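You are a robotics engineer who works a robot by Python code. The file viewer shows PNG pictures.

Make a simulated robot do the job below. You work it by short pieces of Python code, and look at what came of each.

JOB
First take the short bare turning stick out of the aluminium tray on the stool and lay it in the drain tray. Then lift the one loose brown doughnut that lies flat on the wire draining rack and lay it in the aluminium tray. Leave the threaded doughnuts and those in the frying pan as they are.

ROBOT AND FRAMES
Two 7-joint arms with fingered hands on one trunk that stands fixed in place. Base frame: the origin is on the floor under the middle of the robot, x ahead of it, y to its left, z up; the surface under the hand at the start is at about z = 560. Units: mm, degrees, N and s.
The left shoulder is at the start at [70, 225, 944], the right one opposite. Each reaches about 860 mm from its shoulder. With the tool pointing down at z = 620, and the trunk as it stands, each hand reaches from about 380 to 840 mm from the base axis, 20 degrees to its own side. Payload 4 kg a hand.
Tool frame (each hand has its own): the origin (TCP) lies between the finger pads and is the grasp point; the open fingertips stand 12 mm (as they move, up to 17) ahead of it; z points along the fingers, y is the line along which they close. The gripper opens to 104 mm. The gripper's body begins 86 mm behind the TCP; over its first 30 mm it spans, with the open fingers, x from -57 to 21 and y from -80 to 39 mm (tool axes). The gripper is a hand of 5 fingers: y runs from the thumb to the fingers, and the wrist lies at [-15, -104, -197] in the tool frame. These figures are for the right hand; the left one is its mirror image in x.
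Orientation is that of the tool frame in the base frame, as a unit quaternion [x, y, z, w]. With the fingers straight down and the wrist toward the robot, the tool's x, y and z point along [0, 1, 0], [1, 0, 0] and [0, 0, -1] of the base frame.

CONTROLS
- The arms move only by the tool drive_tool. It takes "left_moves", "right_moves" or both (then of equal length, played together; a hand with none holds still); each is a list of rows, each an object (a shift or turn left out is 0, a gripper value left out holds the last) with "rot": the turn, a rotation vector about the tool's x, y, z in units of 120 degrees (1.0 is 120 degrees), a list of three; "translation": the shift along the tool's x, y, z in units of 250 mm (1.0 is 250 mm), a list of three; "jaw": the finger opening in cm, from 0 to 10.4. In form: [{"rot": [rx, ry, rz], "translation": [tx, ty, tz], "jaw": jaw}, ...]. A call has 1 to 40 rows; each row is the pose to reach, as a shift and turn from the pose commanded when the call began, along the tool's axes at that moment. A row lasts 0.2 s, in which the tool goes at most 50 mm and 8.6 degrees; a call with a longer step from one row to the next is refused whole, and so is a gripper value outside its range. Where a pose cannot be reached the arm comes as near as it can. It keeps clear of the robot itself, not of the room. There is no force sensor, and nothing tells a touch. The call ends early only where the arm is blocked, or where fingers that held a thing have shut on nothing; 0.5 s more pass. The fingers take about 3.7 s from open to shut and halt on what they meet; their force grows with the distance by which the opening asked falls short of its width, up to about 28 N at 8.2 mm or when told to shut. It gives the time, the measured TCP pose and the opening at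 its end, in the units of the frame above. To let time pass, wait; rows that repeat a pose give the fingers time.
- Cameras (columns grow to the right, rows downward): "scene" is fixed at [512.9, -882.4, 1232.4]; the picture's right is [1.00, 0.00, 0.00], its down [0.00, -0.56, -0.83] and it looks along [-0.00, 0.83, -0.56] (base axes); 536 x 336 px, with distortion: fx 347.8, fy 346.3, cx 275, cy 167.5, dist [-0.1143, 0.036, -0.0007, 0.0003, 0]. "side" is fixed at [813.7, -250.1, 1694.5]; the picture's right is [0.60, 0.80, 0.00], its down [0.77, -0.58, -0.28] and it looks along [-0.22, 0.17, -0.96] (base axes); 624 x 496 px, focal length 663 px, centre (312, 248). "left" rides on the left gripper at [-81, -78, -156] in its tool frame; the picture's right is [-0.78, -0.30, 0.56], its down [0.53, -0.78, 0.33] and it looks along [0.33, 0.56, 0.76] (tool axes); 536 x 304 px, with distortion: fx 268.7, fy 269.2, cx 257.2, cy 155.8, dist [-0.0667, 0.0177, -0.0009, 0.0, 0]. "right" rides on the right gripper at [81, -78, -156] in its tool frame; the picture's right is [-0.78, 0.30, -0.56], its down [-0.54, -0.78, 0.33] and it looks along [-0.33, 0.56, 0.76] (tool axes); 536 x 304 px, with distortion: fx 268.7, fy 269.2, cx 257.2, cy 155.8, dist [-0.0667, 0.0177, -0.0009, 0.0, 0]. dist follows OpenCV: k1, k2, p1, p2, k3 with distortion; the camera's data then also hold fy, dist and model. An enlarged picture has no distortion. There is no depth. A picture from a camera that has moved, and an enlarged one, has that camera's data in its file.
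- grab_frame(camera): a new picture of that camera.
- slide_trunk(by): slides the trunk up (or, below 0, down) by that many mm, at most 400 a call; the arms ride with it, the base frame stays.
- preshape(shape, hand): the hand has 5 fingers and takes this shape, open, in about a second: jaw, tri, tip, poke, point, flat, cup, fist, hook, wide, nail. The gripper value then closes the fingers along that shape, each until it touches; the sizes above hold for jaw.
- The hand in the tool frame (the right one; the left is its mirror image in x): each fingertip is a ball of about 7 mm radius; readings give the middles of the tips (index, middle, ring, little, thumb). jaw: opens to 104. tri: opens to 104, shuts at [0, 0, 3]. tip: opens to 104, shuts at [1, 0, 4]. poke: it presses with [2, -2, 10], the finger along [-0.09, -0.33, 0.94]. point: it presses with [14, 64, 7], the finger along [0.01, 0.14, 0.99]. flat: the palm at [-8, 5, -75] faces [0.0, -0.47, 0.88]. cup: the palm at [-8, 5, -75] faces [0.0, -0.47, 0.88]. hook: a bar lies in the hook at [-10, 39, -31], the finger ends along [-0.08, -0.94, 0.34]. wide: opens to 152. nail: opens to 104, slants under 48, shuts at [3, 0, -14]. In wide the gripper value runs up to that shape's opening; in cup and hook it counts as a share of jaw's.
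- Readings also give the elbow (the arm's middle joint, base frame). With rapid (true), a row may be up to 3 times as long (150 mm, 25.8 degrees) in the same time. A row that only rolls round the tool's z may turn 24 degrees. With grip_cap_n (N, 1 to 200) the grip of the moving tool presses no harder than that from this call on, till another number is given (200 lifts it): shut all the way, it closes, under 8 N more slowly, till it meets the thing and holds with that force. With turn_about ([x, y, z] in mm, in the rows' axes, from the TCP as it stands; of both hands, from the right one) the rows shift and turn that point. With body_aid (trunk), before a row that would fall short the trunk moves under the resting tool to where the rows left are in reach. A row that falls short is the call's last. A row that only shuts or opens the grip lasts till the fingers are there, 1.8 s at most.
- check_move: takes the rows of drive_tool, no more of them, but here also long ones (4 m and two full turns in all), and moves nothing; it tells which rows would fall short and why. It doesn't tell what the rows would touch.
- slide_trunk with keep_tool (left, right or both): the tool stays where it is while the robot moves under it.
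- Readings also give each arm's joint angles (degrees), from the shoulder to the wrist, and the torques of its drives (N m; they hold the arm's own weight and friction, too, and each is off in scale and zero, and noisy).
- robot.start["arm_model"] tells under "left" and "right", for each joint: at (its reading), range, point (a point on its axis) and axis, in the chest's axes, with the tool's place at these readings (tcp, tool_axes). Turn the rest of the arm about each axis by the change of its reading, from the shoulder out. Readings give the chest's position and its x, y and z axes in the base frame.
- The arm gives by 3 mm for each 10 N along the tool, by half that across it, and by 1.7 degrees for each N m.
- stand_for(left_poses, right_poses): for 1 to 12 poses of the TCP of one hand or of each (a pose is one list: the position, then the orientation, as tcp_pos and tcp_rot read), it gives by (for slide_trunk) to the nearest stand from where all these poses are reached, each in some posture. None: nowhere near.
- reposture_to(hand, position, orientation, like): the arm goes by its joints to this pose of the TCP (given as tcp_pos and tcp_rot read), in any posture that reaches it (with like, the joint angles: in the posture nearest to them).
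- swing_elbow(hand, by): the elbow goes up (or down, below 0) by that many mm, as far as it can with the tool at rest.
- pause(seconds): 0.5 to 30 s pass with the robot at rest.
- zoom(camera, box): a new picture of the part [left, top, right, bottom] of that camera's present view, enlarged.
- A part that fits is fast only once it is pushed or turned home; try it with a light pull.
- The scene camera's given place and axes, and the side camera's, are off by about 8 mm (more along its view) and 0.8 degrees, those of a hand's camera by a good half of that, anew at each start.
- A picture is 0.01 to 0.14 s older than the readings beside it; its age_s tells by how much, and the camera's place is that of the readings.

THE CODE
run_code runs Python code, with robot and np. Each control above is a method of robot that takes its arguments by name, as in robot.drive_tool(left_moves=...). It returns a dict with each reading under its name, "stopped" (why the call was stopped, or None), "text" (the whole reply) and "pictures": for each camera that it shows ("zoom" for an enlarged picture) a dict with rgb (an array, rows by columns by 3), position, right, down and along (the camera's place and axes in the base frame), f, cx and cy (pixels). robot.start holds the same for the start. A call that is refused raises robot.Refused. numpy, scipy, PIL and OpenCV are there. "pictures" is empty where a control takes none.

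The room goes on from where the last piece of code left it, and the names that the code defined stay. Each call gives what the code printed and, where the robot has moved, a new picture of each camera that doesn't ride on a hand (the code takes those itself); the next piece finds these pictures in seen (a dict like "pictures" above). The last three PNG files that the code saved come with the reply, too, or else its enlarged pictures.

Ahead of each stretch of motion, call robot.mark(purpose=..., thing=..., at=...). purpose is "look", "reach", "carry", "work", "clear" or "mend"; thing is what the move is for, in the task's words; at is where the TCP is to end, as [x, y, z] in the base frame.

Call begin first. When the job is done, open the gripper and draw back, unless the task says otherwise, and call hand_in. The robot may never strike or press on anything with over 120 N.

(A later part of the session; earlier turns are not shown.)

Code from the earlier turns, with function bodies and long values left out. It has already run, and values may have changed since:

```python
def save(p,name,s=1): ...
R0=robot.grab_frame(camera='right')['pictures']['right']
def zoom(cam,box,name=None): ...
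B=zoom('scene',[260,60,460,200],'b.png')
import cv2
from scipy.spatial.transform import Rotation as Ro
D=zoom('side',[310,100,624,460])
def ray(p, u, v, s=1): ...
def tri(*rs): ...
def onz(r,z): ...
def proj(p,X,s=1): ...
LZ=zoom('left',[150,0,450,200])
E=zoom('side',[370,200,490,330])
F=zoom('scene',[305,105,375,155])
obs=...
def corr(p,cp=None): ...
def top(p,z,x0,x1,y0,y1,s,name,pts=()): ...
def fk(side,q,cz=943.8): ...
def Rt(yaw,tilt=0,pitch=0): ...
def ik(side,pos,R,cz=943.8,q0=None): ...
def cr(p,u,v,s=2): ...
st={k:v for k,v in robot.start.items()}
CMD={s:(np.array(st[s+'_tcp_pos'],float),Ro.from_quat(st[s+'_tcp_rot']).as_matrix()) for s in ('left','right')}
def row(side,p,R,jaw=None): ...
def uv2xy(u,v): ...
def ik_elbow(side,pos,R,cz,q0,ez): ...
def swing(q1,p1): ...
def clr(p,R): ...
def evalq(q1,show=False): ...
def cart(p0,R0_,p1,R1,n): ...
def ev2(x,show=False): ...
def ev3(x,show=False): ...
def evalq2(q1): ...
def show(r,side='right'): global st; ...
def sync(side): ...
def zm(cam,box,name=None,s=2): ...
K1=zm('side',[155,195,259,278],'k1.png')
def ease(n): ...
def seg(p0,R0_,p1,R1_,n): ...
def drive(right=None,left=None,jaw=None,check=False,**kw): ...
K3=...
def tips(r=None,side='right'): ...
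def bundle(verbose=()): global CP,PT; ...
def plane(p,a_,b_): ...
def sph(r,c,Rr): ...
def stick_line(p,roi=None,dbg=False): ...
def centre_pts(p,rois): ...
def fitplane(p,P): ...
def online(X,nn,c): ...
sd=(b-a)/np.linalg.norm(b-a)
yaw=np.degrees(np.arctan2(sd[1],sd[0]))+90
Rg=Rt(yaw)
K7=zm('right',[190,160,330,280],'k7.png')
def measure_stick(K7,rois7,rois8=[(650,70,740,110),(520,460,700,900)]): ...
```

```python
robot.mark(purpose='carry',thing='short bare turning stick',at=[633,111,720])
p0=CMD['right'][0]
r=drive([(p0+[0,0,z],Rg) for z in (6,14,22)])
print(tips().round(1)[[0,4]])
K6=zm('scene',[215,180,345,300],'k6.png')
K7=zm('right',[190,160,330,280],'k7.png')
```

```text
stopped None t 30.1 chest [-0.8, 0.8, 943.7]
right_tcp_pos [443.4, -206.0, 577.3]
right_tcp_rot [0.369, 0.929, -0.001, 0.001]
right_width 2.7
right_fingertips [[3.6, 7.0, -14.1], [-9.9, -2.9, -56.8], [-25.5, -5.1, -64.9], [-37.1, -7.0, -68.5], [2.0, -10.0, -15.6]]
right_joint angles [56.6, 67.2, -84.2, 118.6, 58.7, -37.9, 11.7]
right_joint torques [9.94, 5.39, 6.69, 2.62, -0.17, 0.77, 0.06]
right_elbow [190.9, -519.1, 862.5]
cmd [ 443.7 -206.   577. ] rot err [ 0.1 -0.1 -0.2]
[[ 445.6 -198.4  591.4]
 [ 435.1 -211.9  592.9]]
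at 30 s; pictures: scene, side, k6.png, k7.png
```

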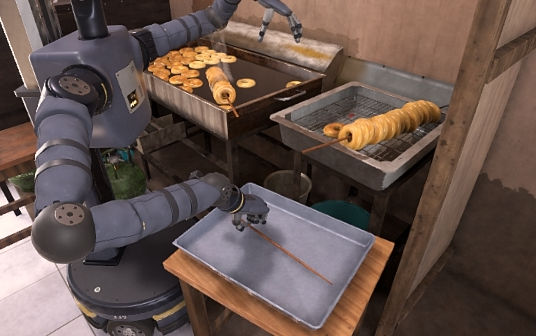

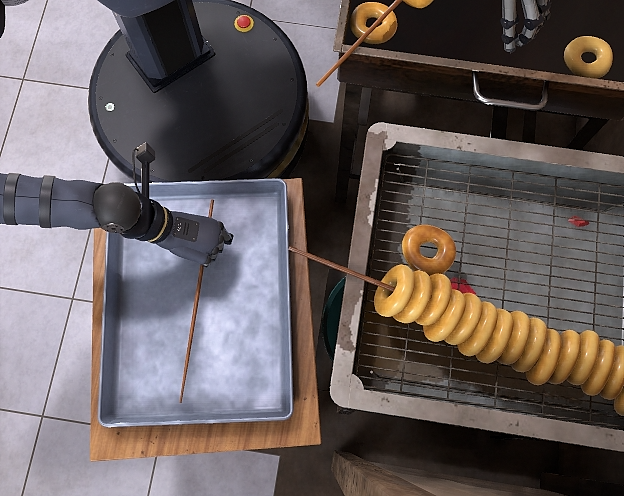

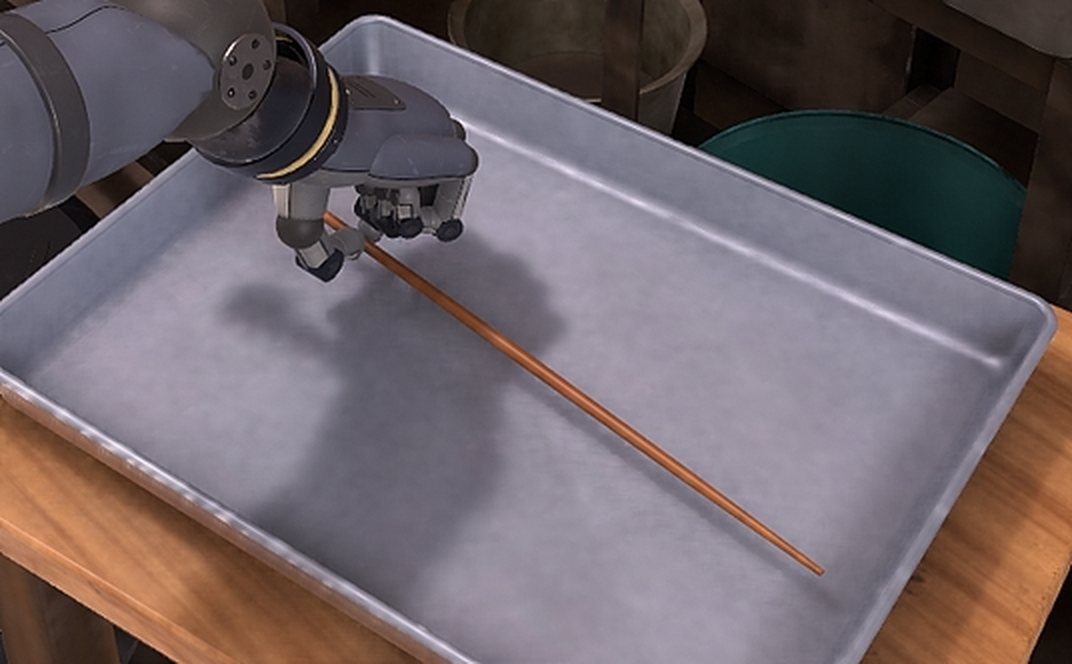

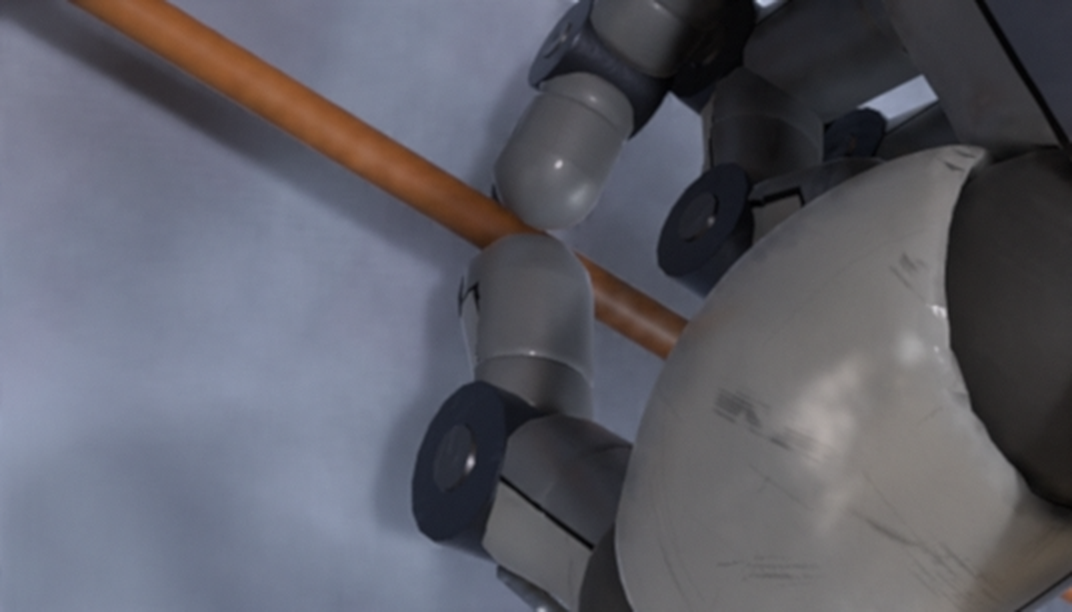

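```python
K8=zm('side',[100,190,300,420],'k8.png')
P8,W8=centre_pts(K8,[(650,10,740,110),(520,460,700,960)]);print(P8[0]*2,P8[-1]*2)
R4=robot.grab_frame(camera='right')['pictures']['right'];R4['cam']='right';save(R4,'r.png',2)
eb=tri(cr(K6,822,573),cr(K8,*P8[-1],1));print(eb)
P7,_=centre_pts(K7,[(60,10,520,190),(585,305,690,318)]);n2,c2=fitplane(K7,P7)
o,dd=cr(K8,*P8[0],1);ea=o+dd*(c2-n2@o)/(n2@dd);print(ea)
pn=np.array(st['right_tcp_pos']);Rn=Ro.from_quat(st['right_tcp_rot']).as_matrix()
EA=Rn.T@(ea-pn);EB=Rn.T@(eb[0]-pn);print(EA,EB,np.linalg.norm(EA-EB))
K7_held=K7
top(D,725,480,1000,-150,300,2.2,'t.png',[uv2xy(458,-330)+t*np.array([np.cos(np.radians(14)),np.sin(np.radians(14))]) for t in (0,75,150,250,352)])
```

```text
[677.  42.] [539. 916.]
(array([ 644. , -392.8,  581.7]), [0.4, 0.4])
[ 384.73552643 -154.34538335  589.16900848]
[ 78.08778366  -2.68932398 -12.06891973] [-274.11182341    1.74744136   -3.68981229] 352.32720239313505
at 30 s; pictures: k8.png, r.png, t.png
```

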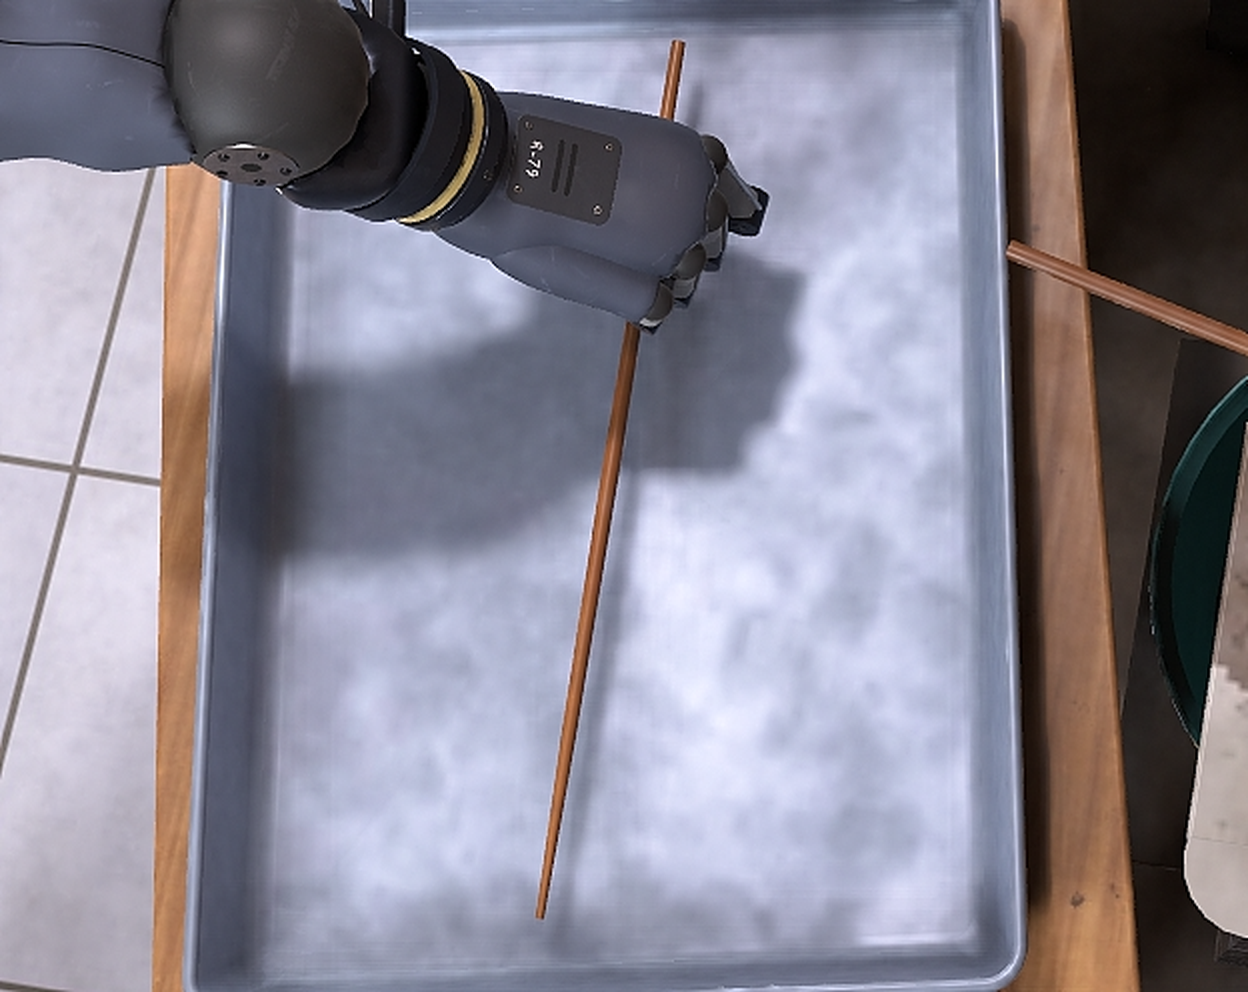

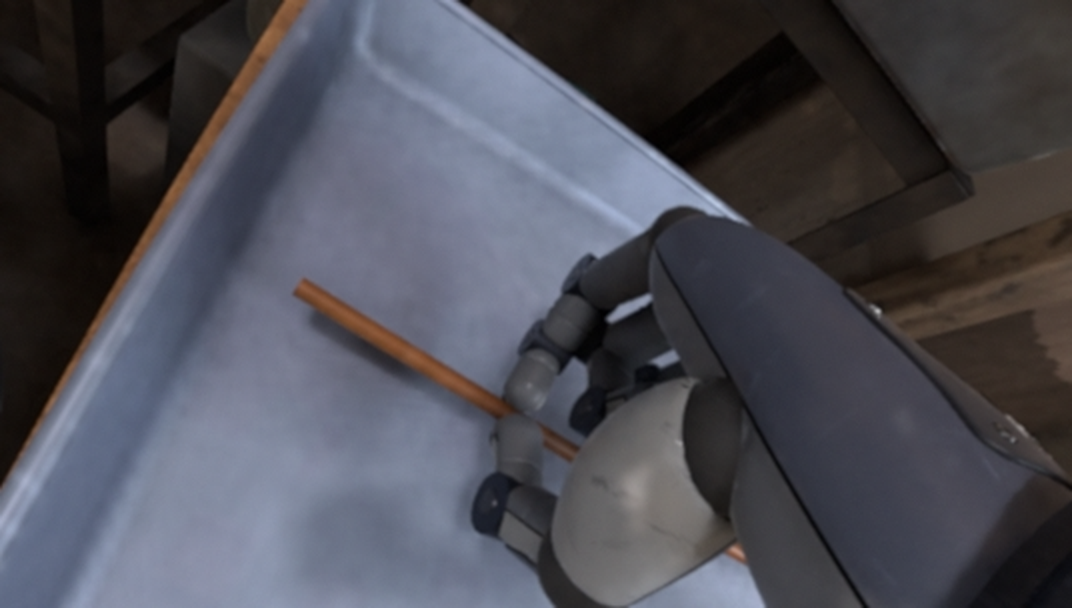

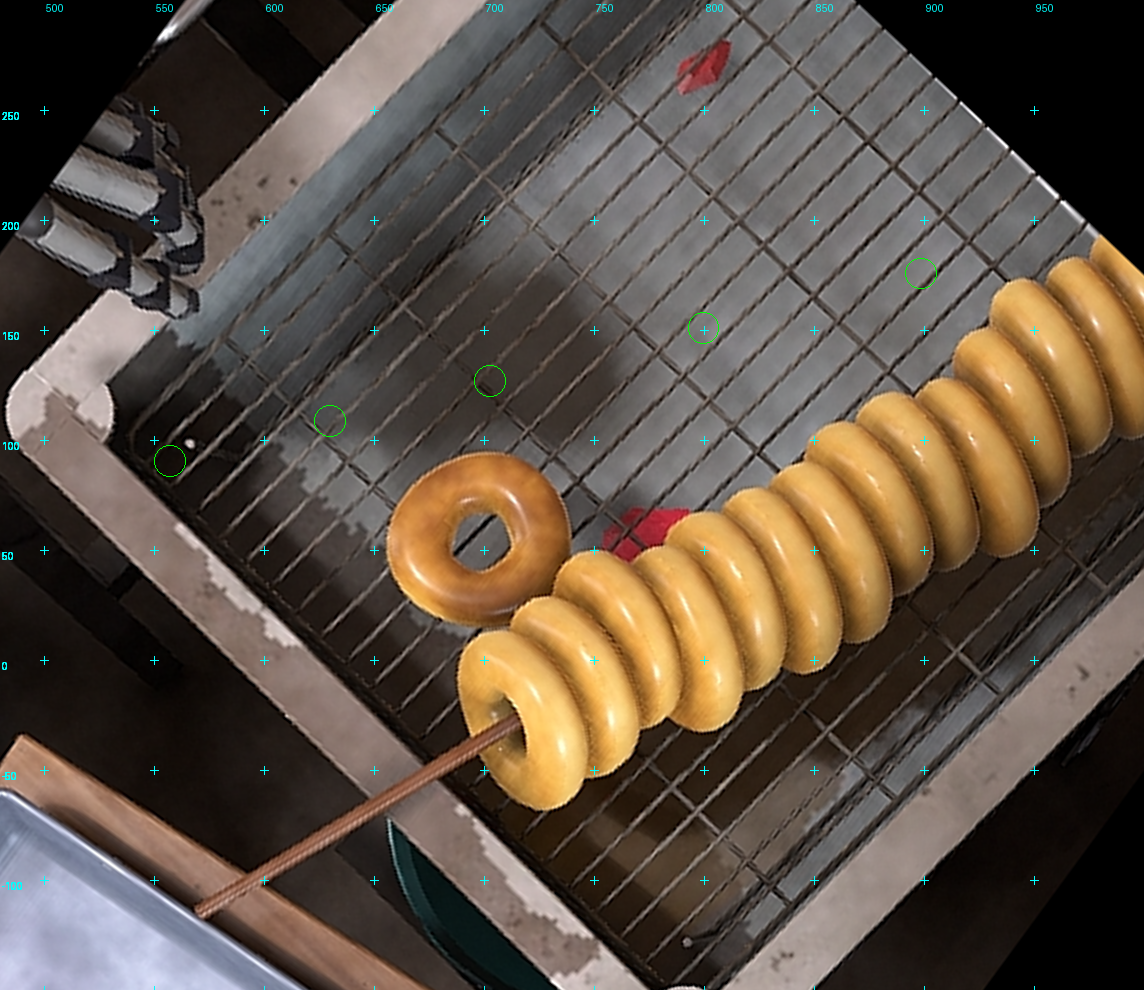

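```python
def xy_int(r1,r2):
    (o1,d1),(o2,d2)=r1,r2;s=np.linalg.solve(np.array([d1[:2],-d2[:2]]).T,o2[:2]-o1[:2]);return (o1+d1*s[0])[:2].round()
print('post',xy_int(cr(R0,412,0),cr(B,820,663)),xy_int(cr(R0,322,180),cr(B,1012,0)))
from scipy.interpolate import PchipInterpolator, CubicSpline
def spline(keys,n):
    # keys: x,y,z,yaw,tilt,pitch
    K=np.array(keys,float);dl=np.sqrt((np.diff(K[:,:3],axis=0)**2).sum(1)+9*(np.diff(K[:,3:],axis=0)**2).sum(1));s=np.r_[0,np.cumsum(dl)]/dl.sum()
    f=PchipInterpolator(s,K);t=np.linspace(0,1,n+1)[1:];t=0.3*t+0.7*(3*t*t-2*t**3)
    return [(k[:3],Rt(*k[3:])) for k in f(t)]
Rp=Rt(103.5,-2.6);e0=uv2xy(459,-330);pp=np.r_[e0,0]-Rp@EA;pp[2]=720;print(pp,pp+Rp@EA,pp+Rp@EB,np.linalg.norm(pp+Rp@np.array([-15,-104,-197])-[70.5,-224.8,944]))
p0=CMD['right'][0]
keys=[[*p0,yaw,0,0],[447,-200,680,50,0,0],[480,-155,805,62,-2,0],[545,-60,850,80,-3,0],[605,60,845,97,-4,0],[628,106,795,103,-4,0],[pp[0],pp[1],742,103.5,-2.6,0]]
path=spline(keys,26)
for p,R in path: print(p.round(),(p+R@EA).round(),(p+R@EB).round(),round(clr(p,R)))
c=drive(path+[(pp,Rp)],check=True)
```

```text
post [ 901. -196.] [ 885. -205.]
[633.66384255 112.17006506 720.        ] [557.90725036  91.21677477 728.51420042] [899.35686385 177.75441116 736.12054528] 639.5513292746522
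[ 444. -206.  587.] [ 385. -154.  599.] [ 644. -393.  591.] 154
[ 444. -206.  600.] [ 385. -154.  612.] [ 645. -392.  604.] 144
[ 444. -205.  617.] [ 385. -154.  629.] [ 647. -389.  621.] 131
[ 445. -204.  637.] [ 385. -154.  649.] [ 650. -386.  641.] 118
[ 446. -202.  659.] [ 385. -153.  671.] [ 654. -381.  663.] 106
[ 447. -200.  683.] [ 386. -152.  695.] [ 659. -374.  687.] 96
[ 450. -195.  710.] [ 387. -149.  722.] [ 667. -363.  714.] 90
[ 456. -187.  739.] [ 391. -144.  751.] [ 679. -347.  746.] 71
[ 464. -177.  768.] [ 397. -136.  779.] [ 694. -325.  778.] 57
[ 474. -164.  794.] [ 405. -127.  803.] [ 712. -299.  806.] 57
[ 485. -149.  811.] [ 413. -116.  821.] [ 730. -269.  825.] 66
[ 500. -128.  827.] [ 426. -101.  836.] [ 753. -230.  842.] 82
[ 517. -103.  840.] [442. -82. 849.] [ 779. -184.  857.] 103
[535. -76. 848.] [458. -61. 857.] [ 802. -135.  866.] 103
[551. -50. 850.] [473. -41. 858.] [822. -88. 868.] 91
[565. -22. 850.] [487. -19. 857.] [838. -40. 869.] 90
[579.   6. 849.] [500.   4. 856.] [853.   7. 870.] 96
[592.  33. 847.] [513.  25. 854.] [864.  50. 870.] 104
[603.  56. 845.] [525.  44. 852.] [874.  88. 868.] 111
[613.  76. 838.] [535.  61. 844.] [882. 121. 861.] 114
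[621.  94. 819.] [545.  76. 826.] [889. 150. 842.] 113
[627. 105. 799.] [551.  85. 806.] [893. 167. 822.] 111
[630. 109. 782.] [554.  88. 789.] [896. 173. 805.] 109
[632. 111. 766.] [556.  90. 774.] [898. 176. 786.] 109
[633. 112. 752.] [557.  91. 760.] [899. 177. 770.] 110
[634. 112. 742.] [558.  91. 751.] [899. 178. 758.] 112
every row is in reach
at 30 s; pictures: scene, side
```

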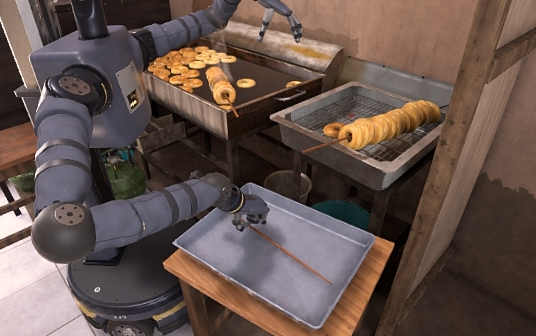

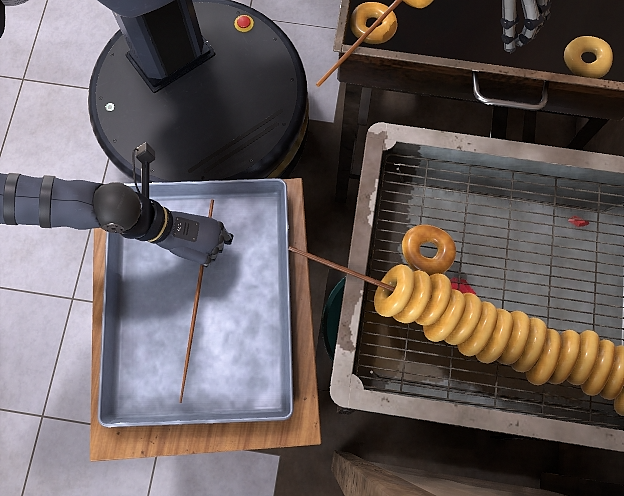

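```python
r=drive(path)
K7=zm('right',[190,160,330,280])
R5=robot.grab_frame(camera='right')['pictures']['right'];R5['cam']='right';save(R5,'r.png',2)
M1=zm('scene',[265,70,425,170],'m1.png')
M2=zm('side',[350,110,624,330],'m2.png')
```

```text
stopped None t 35.8 chest [0.2, 1.0, 941.0]
right_tcp_pos [633.1, 112.3, 741.3]
right_tcp_rot [-0.117, 0.993, 0.001, 0.023]
right_width 2.0
right_fingertips [[3.6, 7.0, -14.1], [-9.9, -2.9, -56.8], [-25.5, -5.1, -64.9], [-37.1, -7.0, -68.5], [3.2, -9.5, -14.6]]
right_joint angles [88.5, -14.2, -79.9, 15.8, 114.7, -79.5, -77.5]
right_joint torques [21.47, -0.23, 2.66, 1.68, 0.58, 0.24, 0.08]
right_elbow [387.1, -124.7, 936.4]
cmd [633.7 112.2 742. ] rot err [ 0.2 -0.   0.1]
at 36 s; pictures: scene, side, r.png, m1.png, m2.png
```

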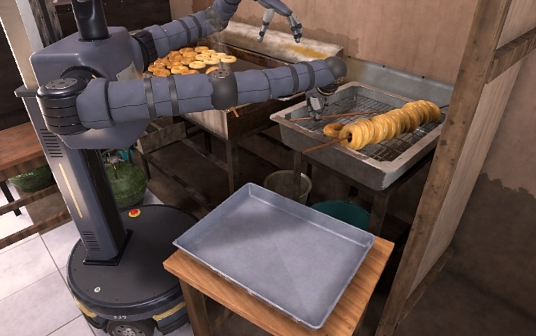

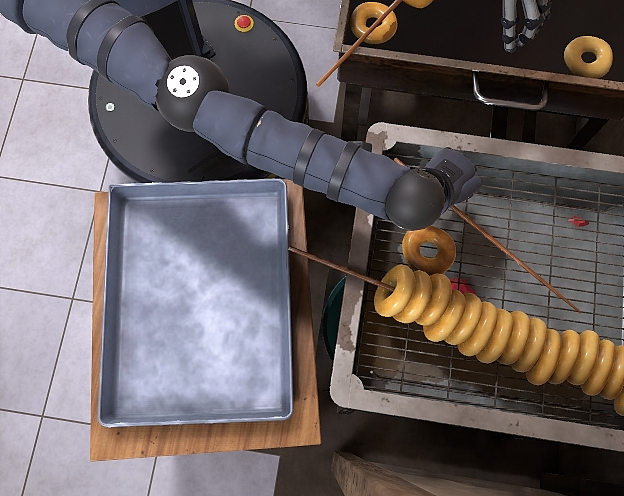

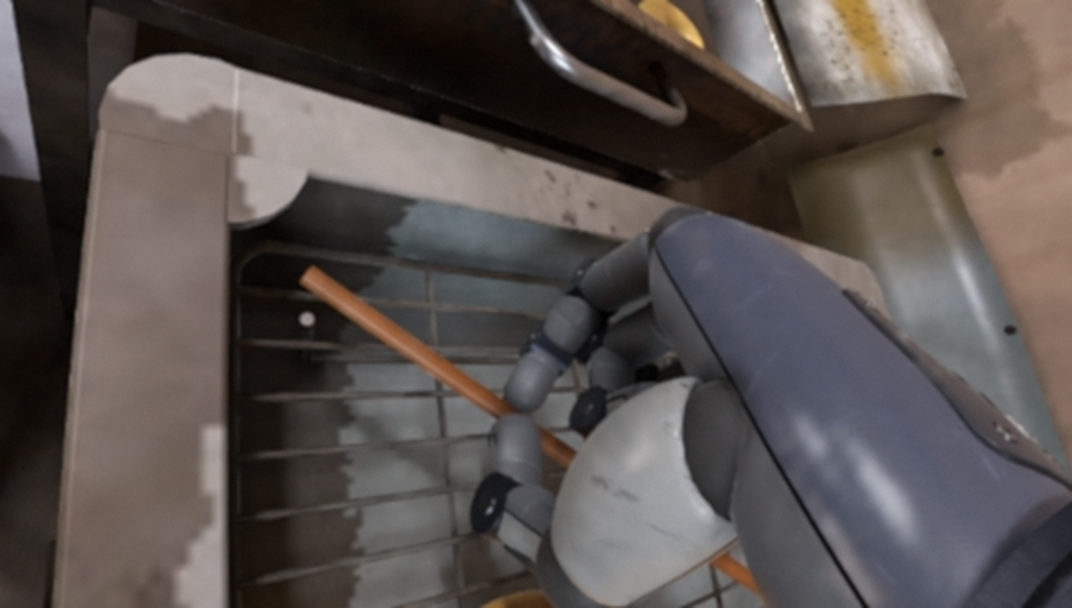

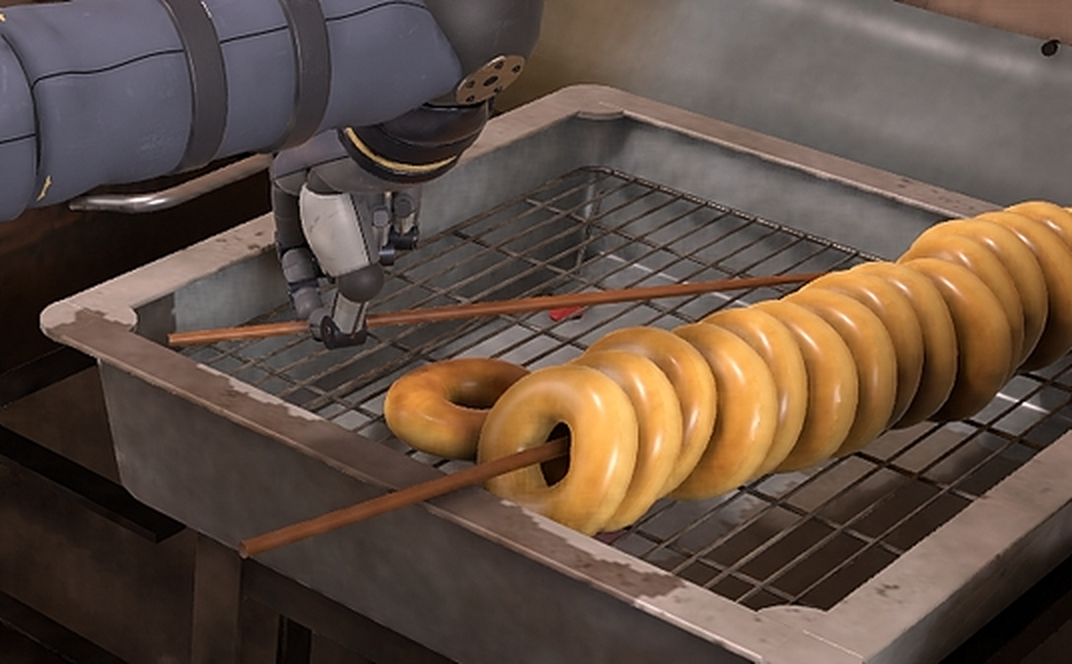

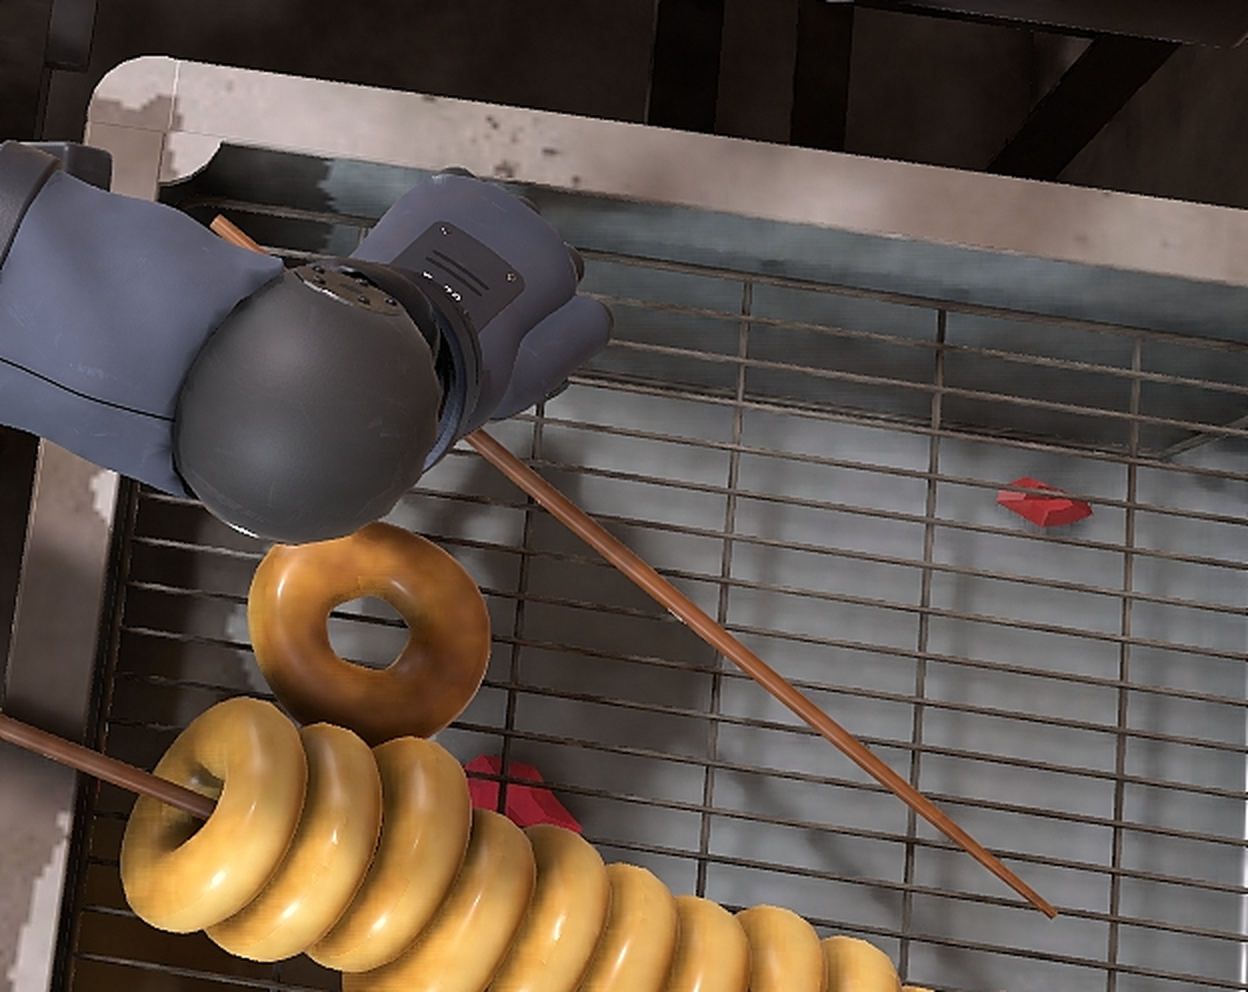

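```python
obs['tab1'].append((R5,307,174));obs['tab2'].append((R5,228,223));obs['seam1'].append((R5,237,69));obs['leg'].append((R5,306,319));obs['w1'].append((R5,429,269))
obs['sa']=[(R5,307,273),(M1,169,341),(M2,214,221)]
bundle(['sa','leg','w1','w2','w3','w4','tab1','tab2','hole','thick'])
n4,c4=plane(M1,(169,341),(810,277));o,dd=cr(M2,1055,914);far=o+dd*(c4-n4@o)/(n4@dd);print(far,np.linalg.norm(far-PT['sa']))
pn=np.array(st['right_tcp_pos']);Rn=Ro.from_quat(st['right_tcp_rot']).as_matrix()
EA=Rn.T@(PT['sa']-pn);EB=Rn.T@(far-pn);print(EA,EB)
```

```text
[[-1.4  -0.16 -4.81  0.05  0.21 -0.4 ]
 [-3.33 -1.36  0.19 -0.31 -0.02 -0.75]
 [ 6.08  3.72 -0.67 -0.3   0.61 -0.02]
 [ 4.06 -1.84  9.12  0.11  0.05 -0.14]] 23.279439947981373
sa [557.   95.1 751.2] [[-1.0, 1.0], [-1.0, -1.0], [2.0, -0.0]] 
leg [565.4  98.3 723.8] [[-0.0, -0.0], [1.0, 0.0], [1.0, -0.0]] 
w1 [582.  145.2 724.6] [[-1.0, 1.0], [-2.0, 2.0], [-1.0, 2.0]] 
w2 [629.7 193.7 724.1] [[0.0, -0.0], [1.0, -0.0]] 
w3 [677.4 242.1 723.8] [[0.0, -0.0], [1.0, 0.0], [0.0, -1.0]] 
w4 [724.9 290.  723.8] [[-1.0, -1.0], [1.0, -0.0]] 
tab1 [538.  111.5 761.1] [[-1.0, 0.0], [1.0, -0.0], [1.0, -1.0]] 
tab2 [537.5  84.7 761.8] [[0.0, -1.0], [0.0, -1.0], [-1.0, 1.0], [1.0, 0.0]] 
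hole [700.2  49.2 739.6] [[-0.0, 0.0], [-1.0, 0.0]] 
thick [ 390.8 -147.9  567.7] [[-1.0, -1.0], [-0.0, -1.0], [1.0, -0.0], [-0.0, 1.0]] 
[902.74740109 160.46924269 760.02104853] 352.001156352101
[ 77.49324212   0.93346446 -13.51789636] [-274.02854001  -15.86426007   -6.0958203 ]
at 36 s; pictures: none, as the robot has not moved
```

```python
Rp=Rt(105,-2.2);pp=np.array([630.5,112,719.6]);print(pp+Rp@EA,pp+Rp@EB,np.linalg.norm(pp+Rp@np.array([-15,-104,-197])-[70.5,-224.8,941]))
path=seg(*CMD['right'],pp,Rp,5)
c=drive(path,check=True)
if 'every row' in c['text']:
    r=drive(path)
    if r['stopped'] is None and abs(r['right_tcp_pos'][2]-pp[2])<3:
        robot.mark(purpose='clear',thing='short bare turning stick',at=[630,105,790])
        r=drive([CMD['right']],jaw=16)
R5=robot.grab_frame(camera='right')['pictures']['right'];R5['cam']='right';save(R5,'r.png',2)
M3=zm('scene',[265,70,425,170],'m1.png')
M4=zm('side',[350,110,624,330],'m2.png')
```

```text
[554.95960984  92.72540698 730.13313675] [898.87608535 167.48726477 736.21068245] 640.5379551686096
every row is in reach
stopped None t 37.1 chest [-0.0, 1.4, 941.0]
right_tcp_pos [630.0, 112.5, 719.2]
right_tcp_rot [-0.13, 0.991, 0.002, 0.018]
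right_width 2.0
right_fingertips [[3.6, 7.0, -14.1], [-9.9, -2.9, -56.8], [-25.5, -5.1, -64.9], [-37.1, -7.0, -68.5], [3.2, -9.5, -14.6]]
right_joint angles [86.9, -17.5, -79.2, 9.0, 114.4, -80.6, -82.7]
right_joint torques [20.84, 0.05, 2.13, 1.84, 0.61, 0.01, 0.02]
right_elbow [378.1, -107.2, 929.6]
cmd [630.5 112.  719.6] rot err [0.  0.1 0.1]
stopped None t 38.6 chest [0.2, 0.9, 941.0]
right_tcp_pos [630.1, 112.0, 718.9]
right_tcp_rot [-0.13, 0.991, 0.001, 0.018]
right_width 15.8
right_fingertips [[2.8, 14.9, -14.3], [-8.8, -3.9, -48.4], [-24.9, -6.7, -56.5], [-35.2, -8.0, -63.0], [1.5, -15.9, -15.0]]
right_joint angles [86.9, -17.7, -79.2, 8.7, 114.3, -80.7, -82.9]
right_joint torques [20.82, -0.06, 2.22, 1.66, 0.7, 0.07, 0.03]
right_elbow [380.2, -105.7, 925.6]
cmd [630.5 112.  719.6] rot err [0.2 0.1 0.1]
at 39 s; pictures: scene, side, r.png, m1.png, m2.png
```

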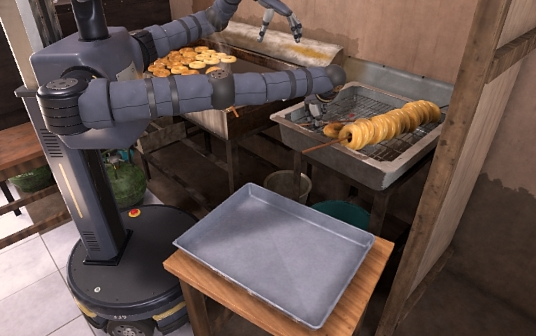

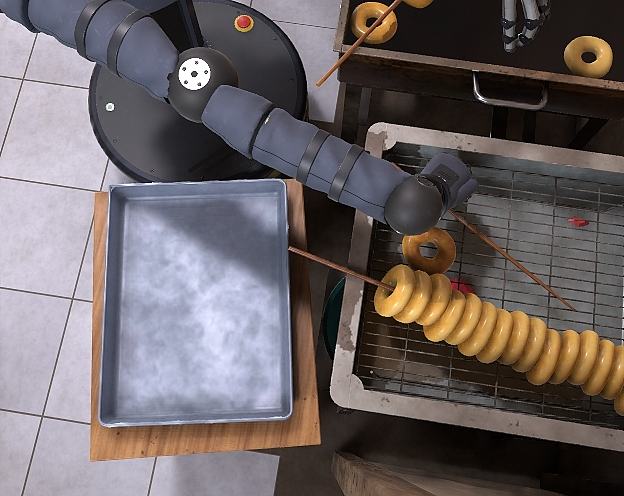

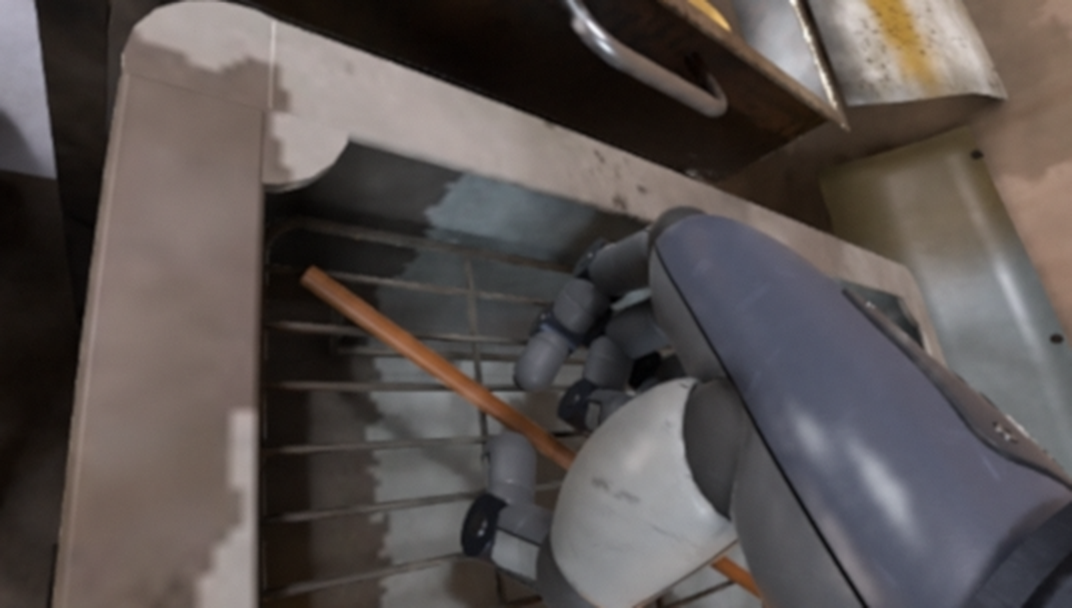

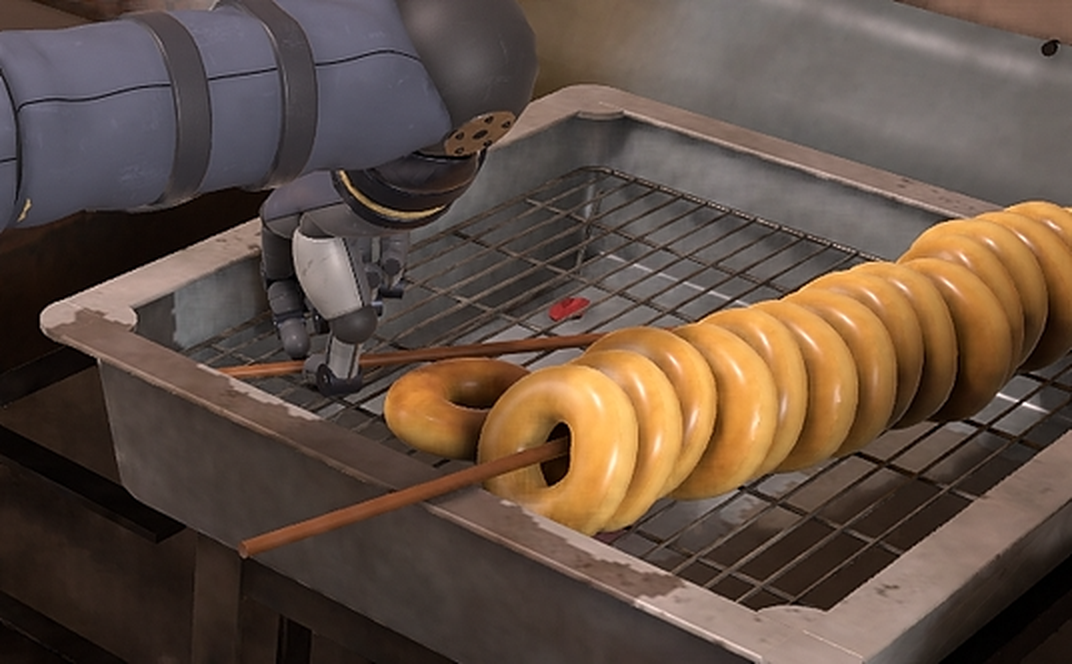

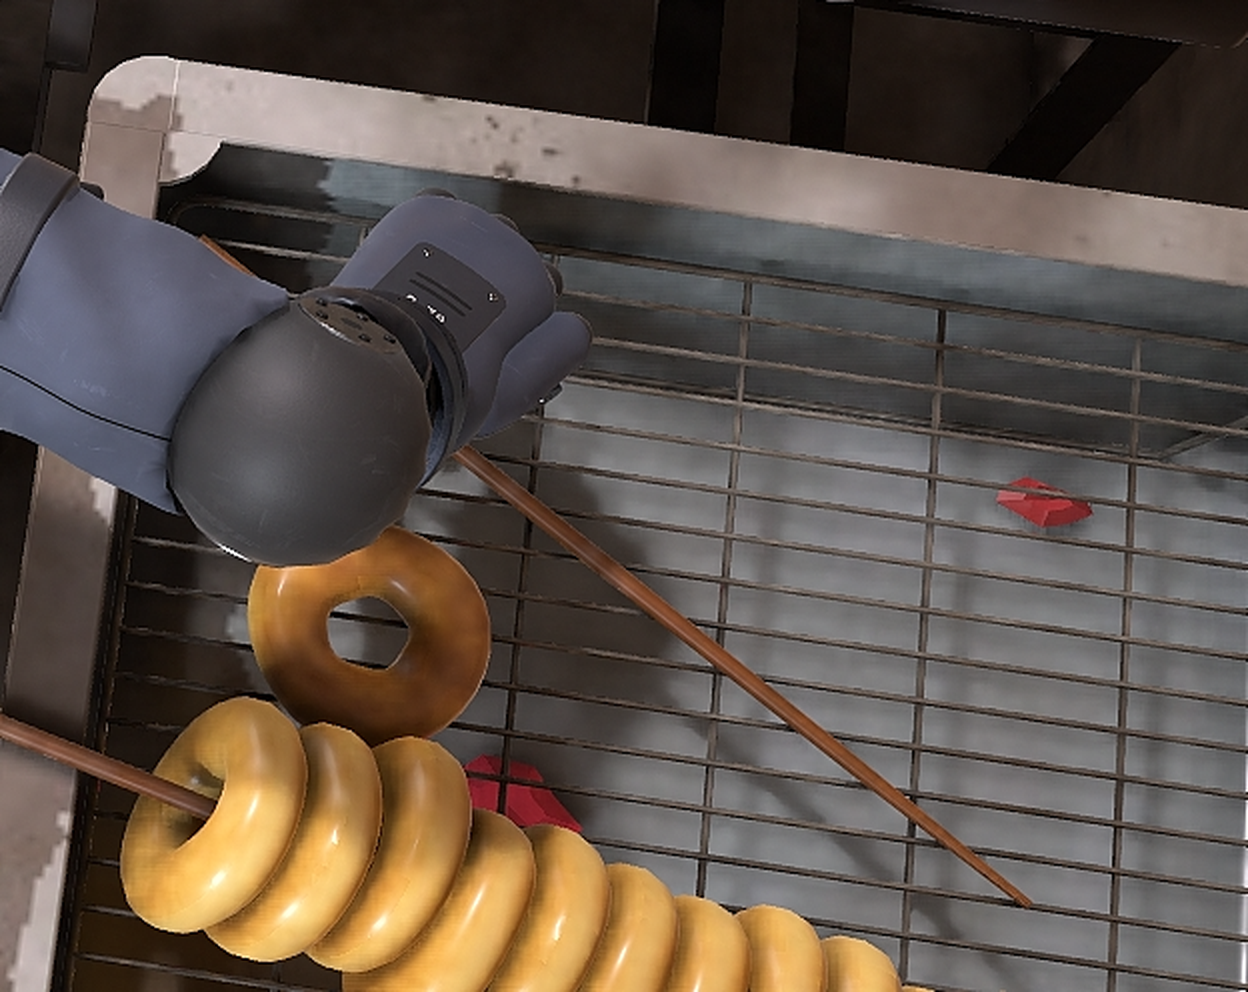

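```python
def toolray(r,pos,quat):
    Rr=Ro.from_quat(quat).inv();return Rr.apply(r[0]-np.array(pos)),Rr.apply(r[1])
T1=([503.2,-212.8,750.2],[0.108,0.825,0.035,0.553]);T3=([475.6,-228.3,593.1],[0.378,0.912,-0.059,0.146])
for nme,u1,u3 in (('lPIP',(494,282),(578,351)),('lDIP',(355,338),(491,372))):
    print(nme,tri(toolray(cr(K1,*u1),*T1),toolray(cr(K3,*u3),*T3)))
for nme,u,x in (('rPIP',(623,296),-36),('rDIP',(415,378),-33),('tIP',(192,678),-8),('tMCP',(137,405),2),('iDIP',(947,297),-6),('iPIP',(787,161),-4)):
    o,dd=toolray(cr(K1,*u),*T1);print(nme,(o+dd*(x-o[0])/dd[0]).round(1))
h1=tri(cr(E,335,680),cr(F,662,440),cr(LZ,668,145));print('first threaded',h1)
outl=np.array([onz(cr(E,u,v),739.5) for u,v in ((412,340),(430,275),(480,218),(560,191),(640,196),(720,225),(790,290),(821,370),(812,455),(770,525),(720,560),(495,535),(440,460),(418,400))])
el=cv2.fitEllipse(outl[:,:2].astype(np.float32));print(el)
# threaded doughnuts: silhouette rays of their near edges
for nme,u in (('1',(420,492)),('1b',(330,520)),('1c',(250,620)),('2',(550,537)),('3',(690,560)),('4',(815,682)),('5',(915,708))):
    print(nme,onz(cr(E,*u),775))
print('stick',onz(cr(M4,204,240),728.5),onz(cr(M4,1030,906),728))
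```

```text
lPIP (array([-52.2,  13.1, -45.2]), [0.1, 0.1])
lDIP (array([-43.7,  -5.8, -47.5]), [0.2, 0.2])
rPIP [-36.   22.7 -35.8]
rDIP [-33.   -4.2 -39.4]
tIP [ -8.  -51.8 -20.1]
tMCP [  2.  -42.1 -52. ]
iDIP [ -6.   52.1 -14.6]
iPIP [ -4.   43.5 -38.6]
first threaded (array([719.3, -36.5, 763.5]), [2.6, 1.7, 2.0])
((699.5877075195312, 49.72428512573242), (77.94889068603516, 82.40132904052734), 104.32546997070312)
1 [699.   -4.9 775. ]
1b [693.3 -21.9 775. ]
1c [699.7 -45.8 775. ]
2 [720.2   9.4 775. ]
3 [739.1  27.8 775. ]
4 [770.9  31.8 775. ]
5 [785.7  43.7 775. ]
stick [554.2  95.8 728.5] [899.1 169.8 728. ]
at 39 s; pictures: none, as the robot has not moved
```

```python
DC=np.array([699.6,49.7,739.5]);Rd=Rt(58,-15);pd=DC-Rd@np.array([-1,0,2.]);pd[2]=739.3;print(pd)
p0=CMD['right'][0]
keys=[[*p0,105,-2.2,0],[630,111,745,104,-3,0],[645,98,780,92,-7,0],[675,72,795,73,-12,0],[pd[0]-4,pd[1]+4,785,58,-15,0]]
path=spline(keys,19)
jaws=[16,16,16,20]+[102]*15
c=drive(path+[(pd,Rd)],check=True)
if 'every row' in c['text']:
    robot.mark(purpose='reach',thing='loose brown doughnut',at=pd.round().tolist())
    r=drive(path,jaw=jaws,grip_cap_n=8)
    r=robot.preshape(shape='tri',hand='right');show(r);print(tips().round(1))
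R6=robot.grab_frame(camera='right')['pictures']['right'];R6['cam']='right';save(R6,'r.png',2)
M5=zm('scene',[285,80,405,160],'m1.png')
L5=zm('left',[250,0,536,200],'l5.png')
```

```text
[698.34186645  50.4861691  739.3       ]
every row is in reach
stopped None t 42.9 chest [0.3, 0.2, 944.9]
right_tcp_pos [695.4, 53.7, 785.7]
right_tcp_rot [0.273, 0.953, -0.034, 0.125]
right_width 96.6
right_fingertips [[1.1, 57.4, 3.0], [-8.8, -3.9, -48.4], [-24.9, -6.7, -56.5], [-37.0, -7.5, -62.5], [0.1, -59.4, 1.8]]
right_joint angles [96.6, 6.8, -95.4, 58.3, 88.2, -51.0, -8.5]
right_joint torques [20.61, 0.51, 6.81, -1.02, -0.04, 0.59, 0.02]
right_elbow [398.9, -243.1, 979.6]
cmd [694.3  54.5 785. ] rot err [-0.2  0.1 -0. ]
stopped None t 43.8 chest [0.4, 0.2, 944.9]
right_tcp_pos [695.3, 54.0, 785.5]
right_tcp_rot [0.271, 0.954, -0.035, 0.125]
right_width 102.1
right_fingertips [[9.0, 58.4, 3.0], [-8.8, 56.0, 4.1], [-24.9, -6.7, -56.5], [-37.0, -7.5, -62.5], [-0.2, -60.6, 0.8]]
right_joint angles [96.5, 6.8, -95.4, 58.3, 88.2, -51.0, -8.5]
right_joint torques [20.95, 0.69, 6.75, -0.63, -0.12, 0.75, 0.07]
right_elbow [398.9, -243.1, 979.6]
[[719.3 107.9 780.3]
 [732.9  96.6 783.9]
 [699.8  43.2 846.5]
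 [708.1  37.2 855.4]
 [663.8   2.2 784.7]]
at 44 s; pictures: scene, side, r.png, m1.png, l5.png
```

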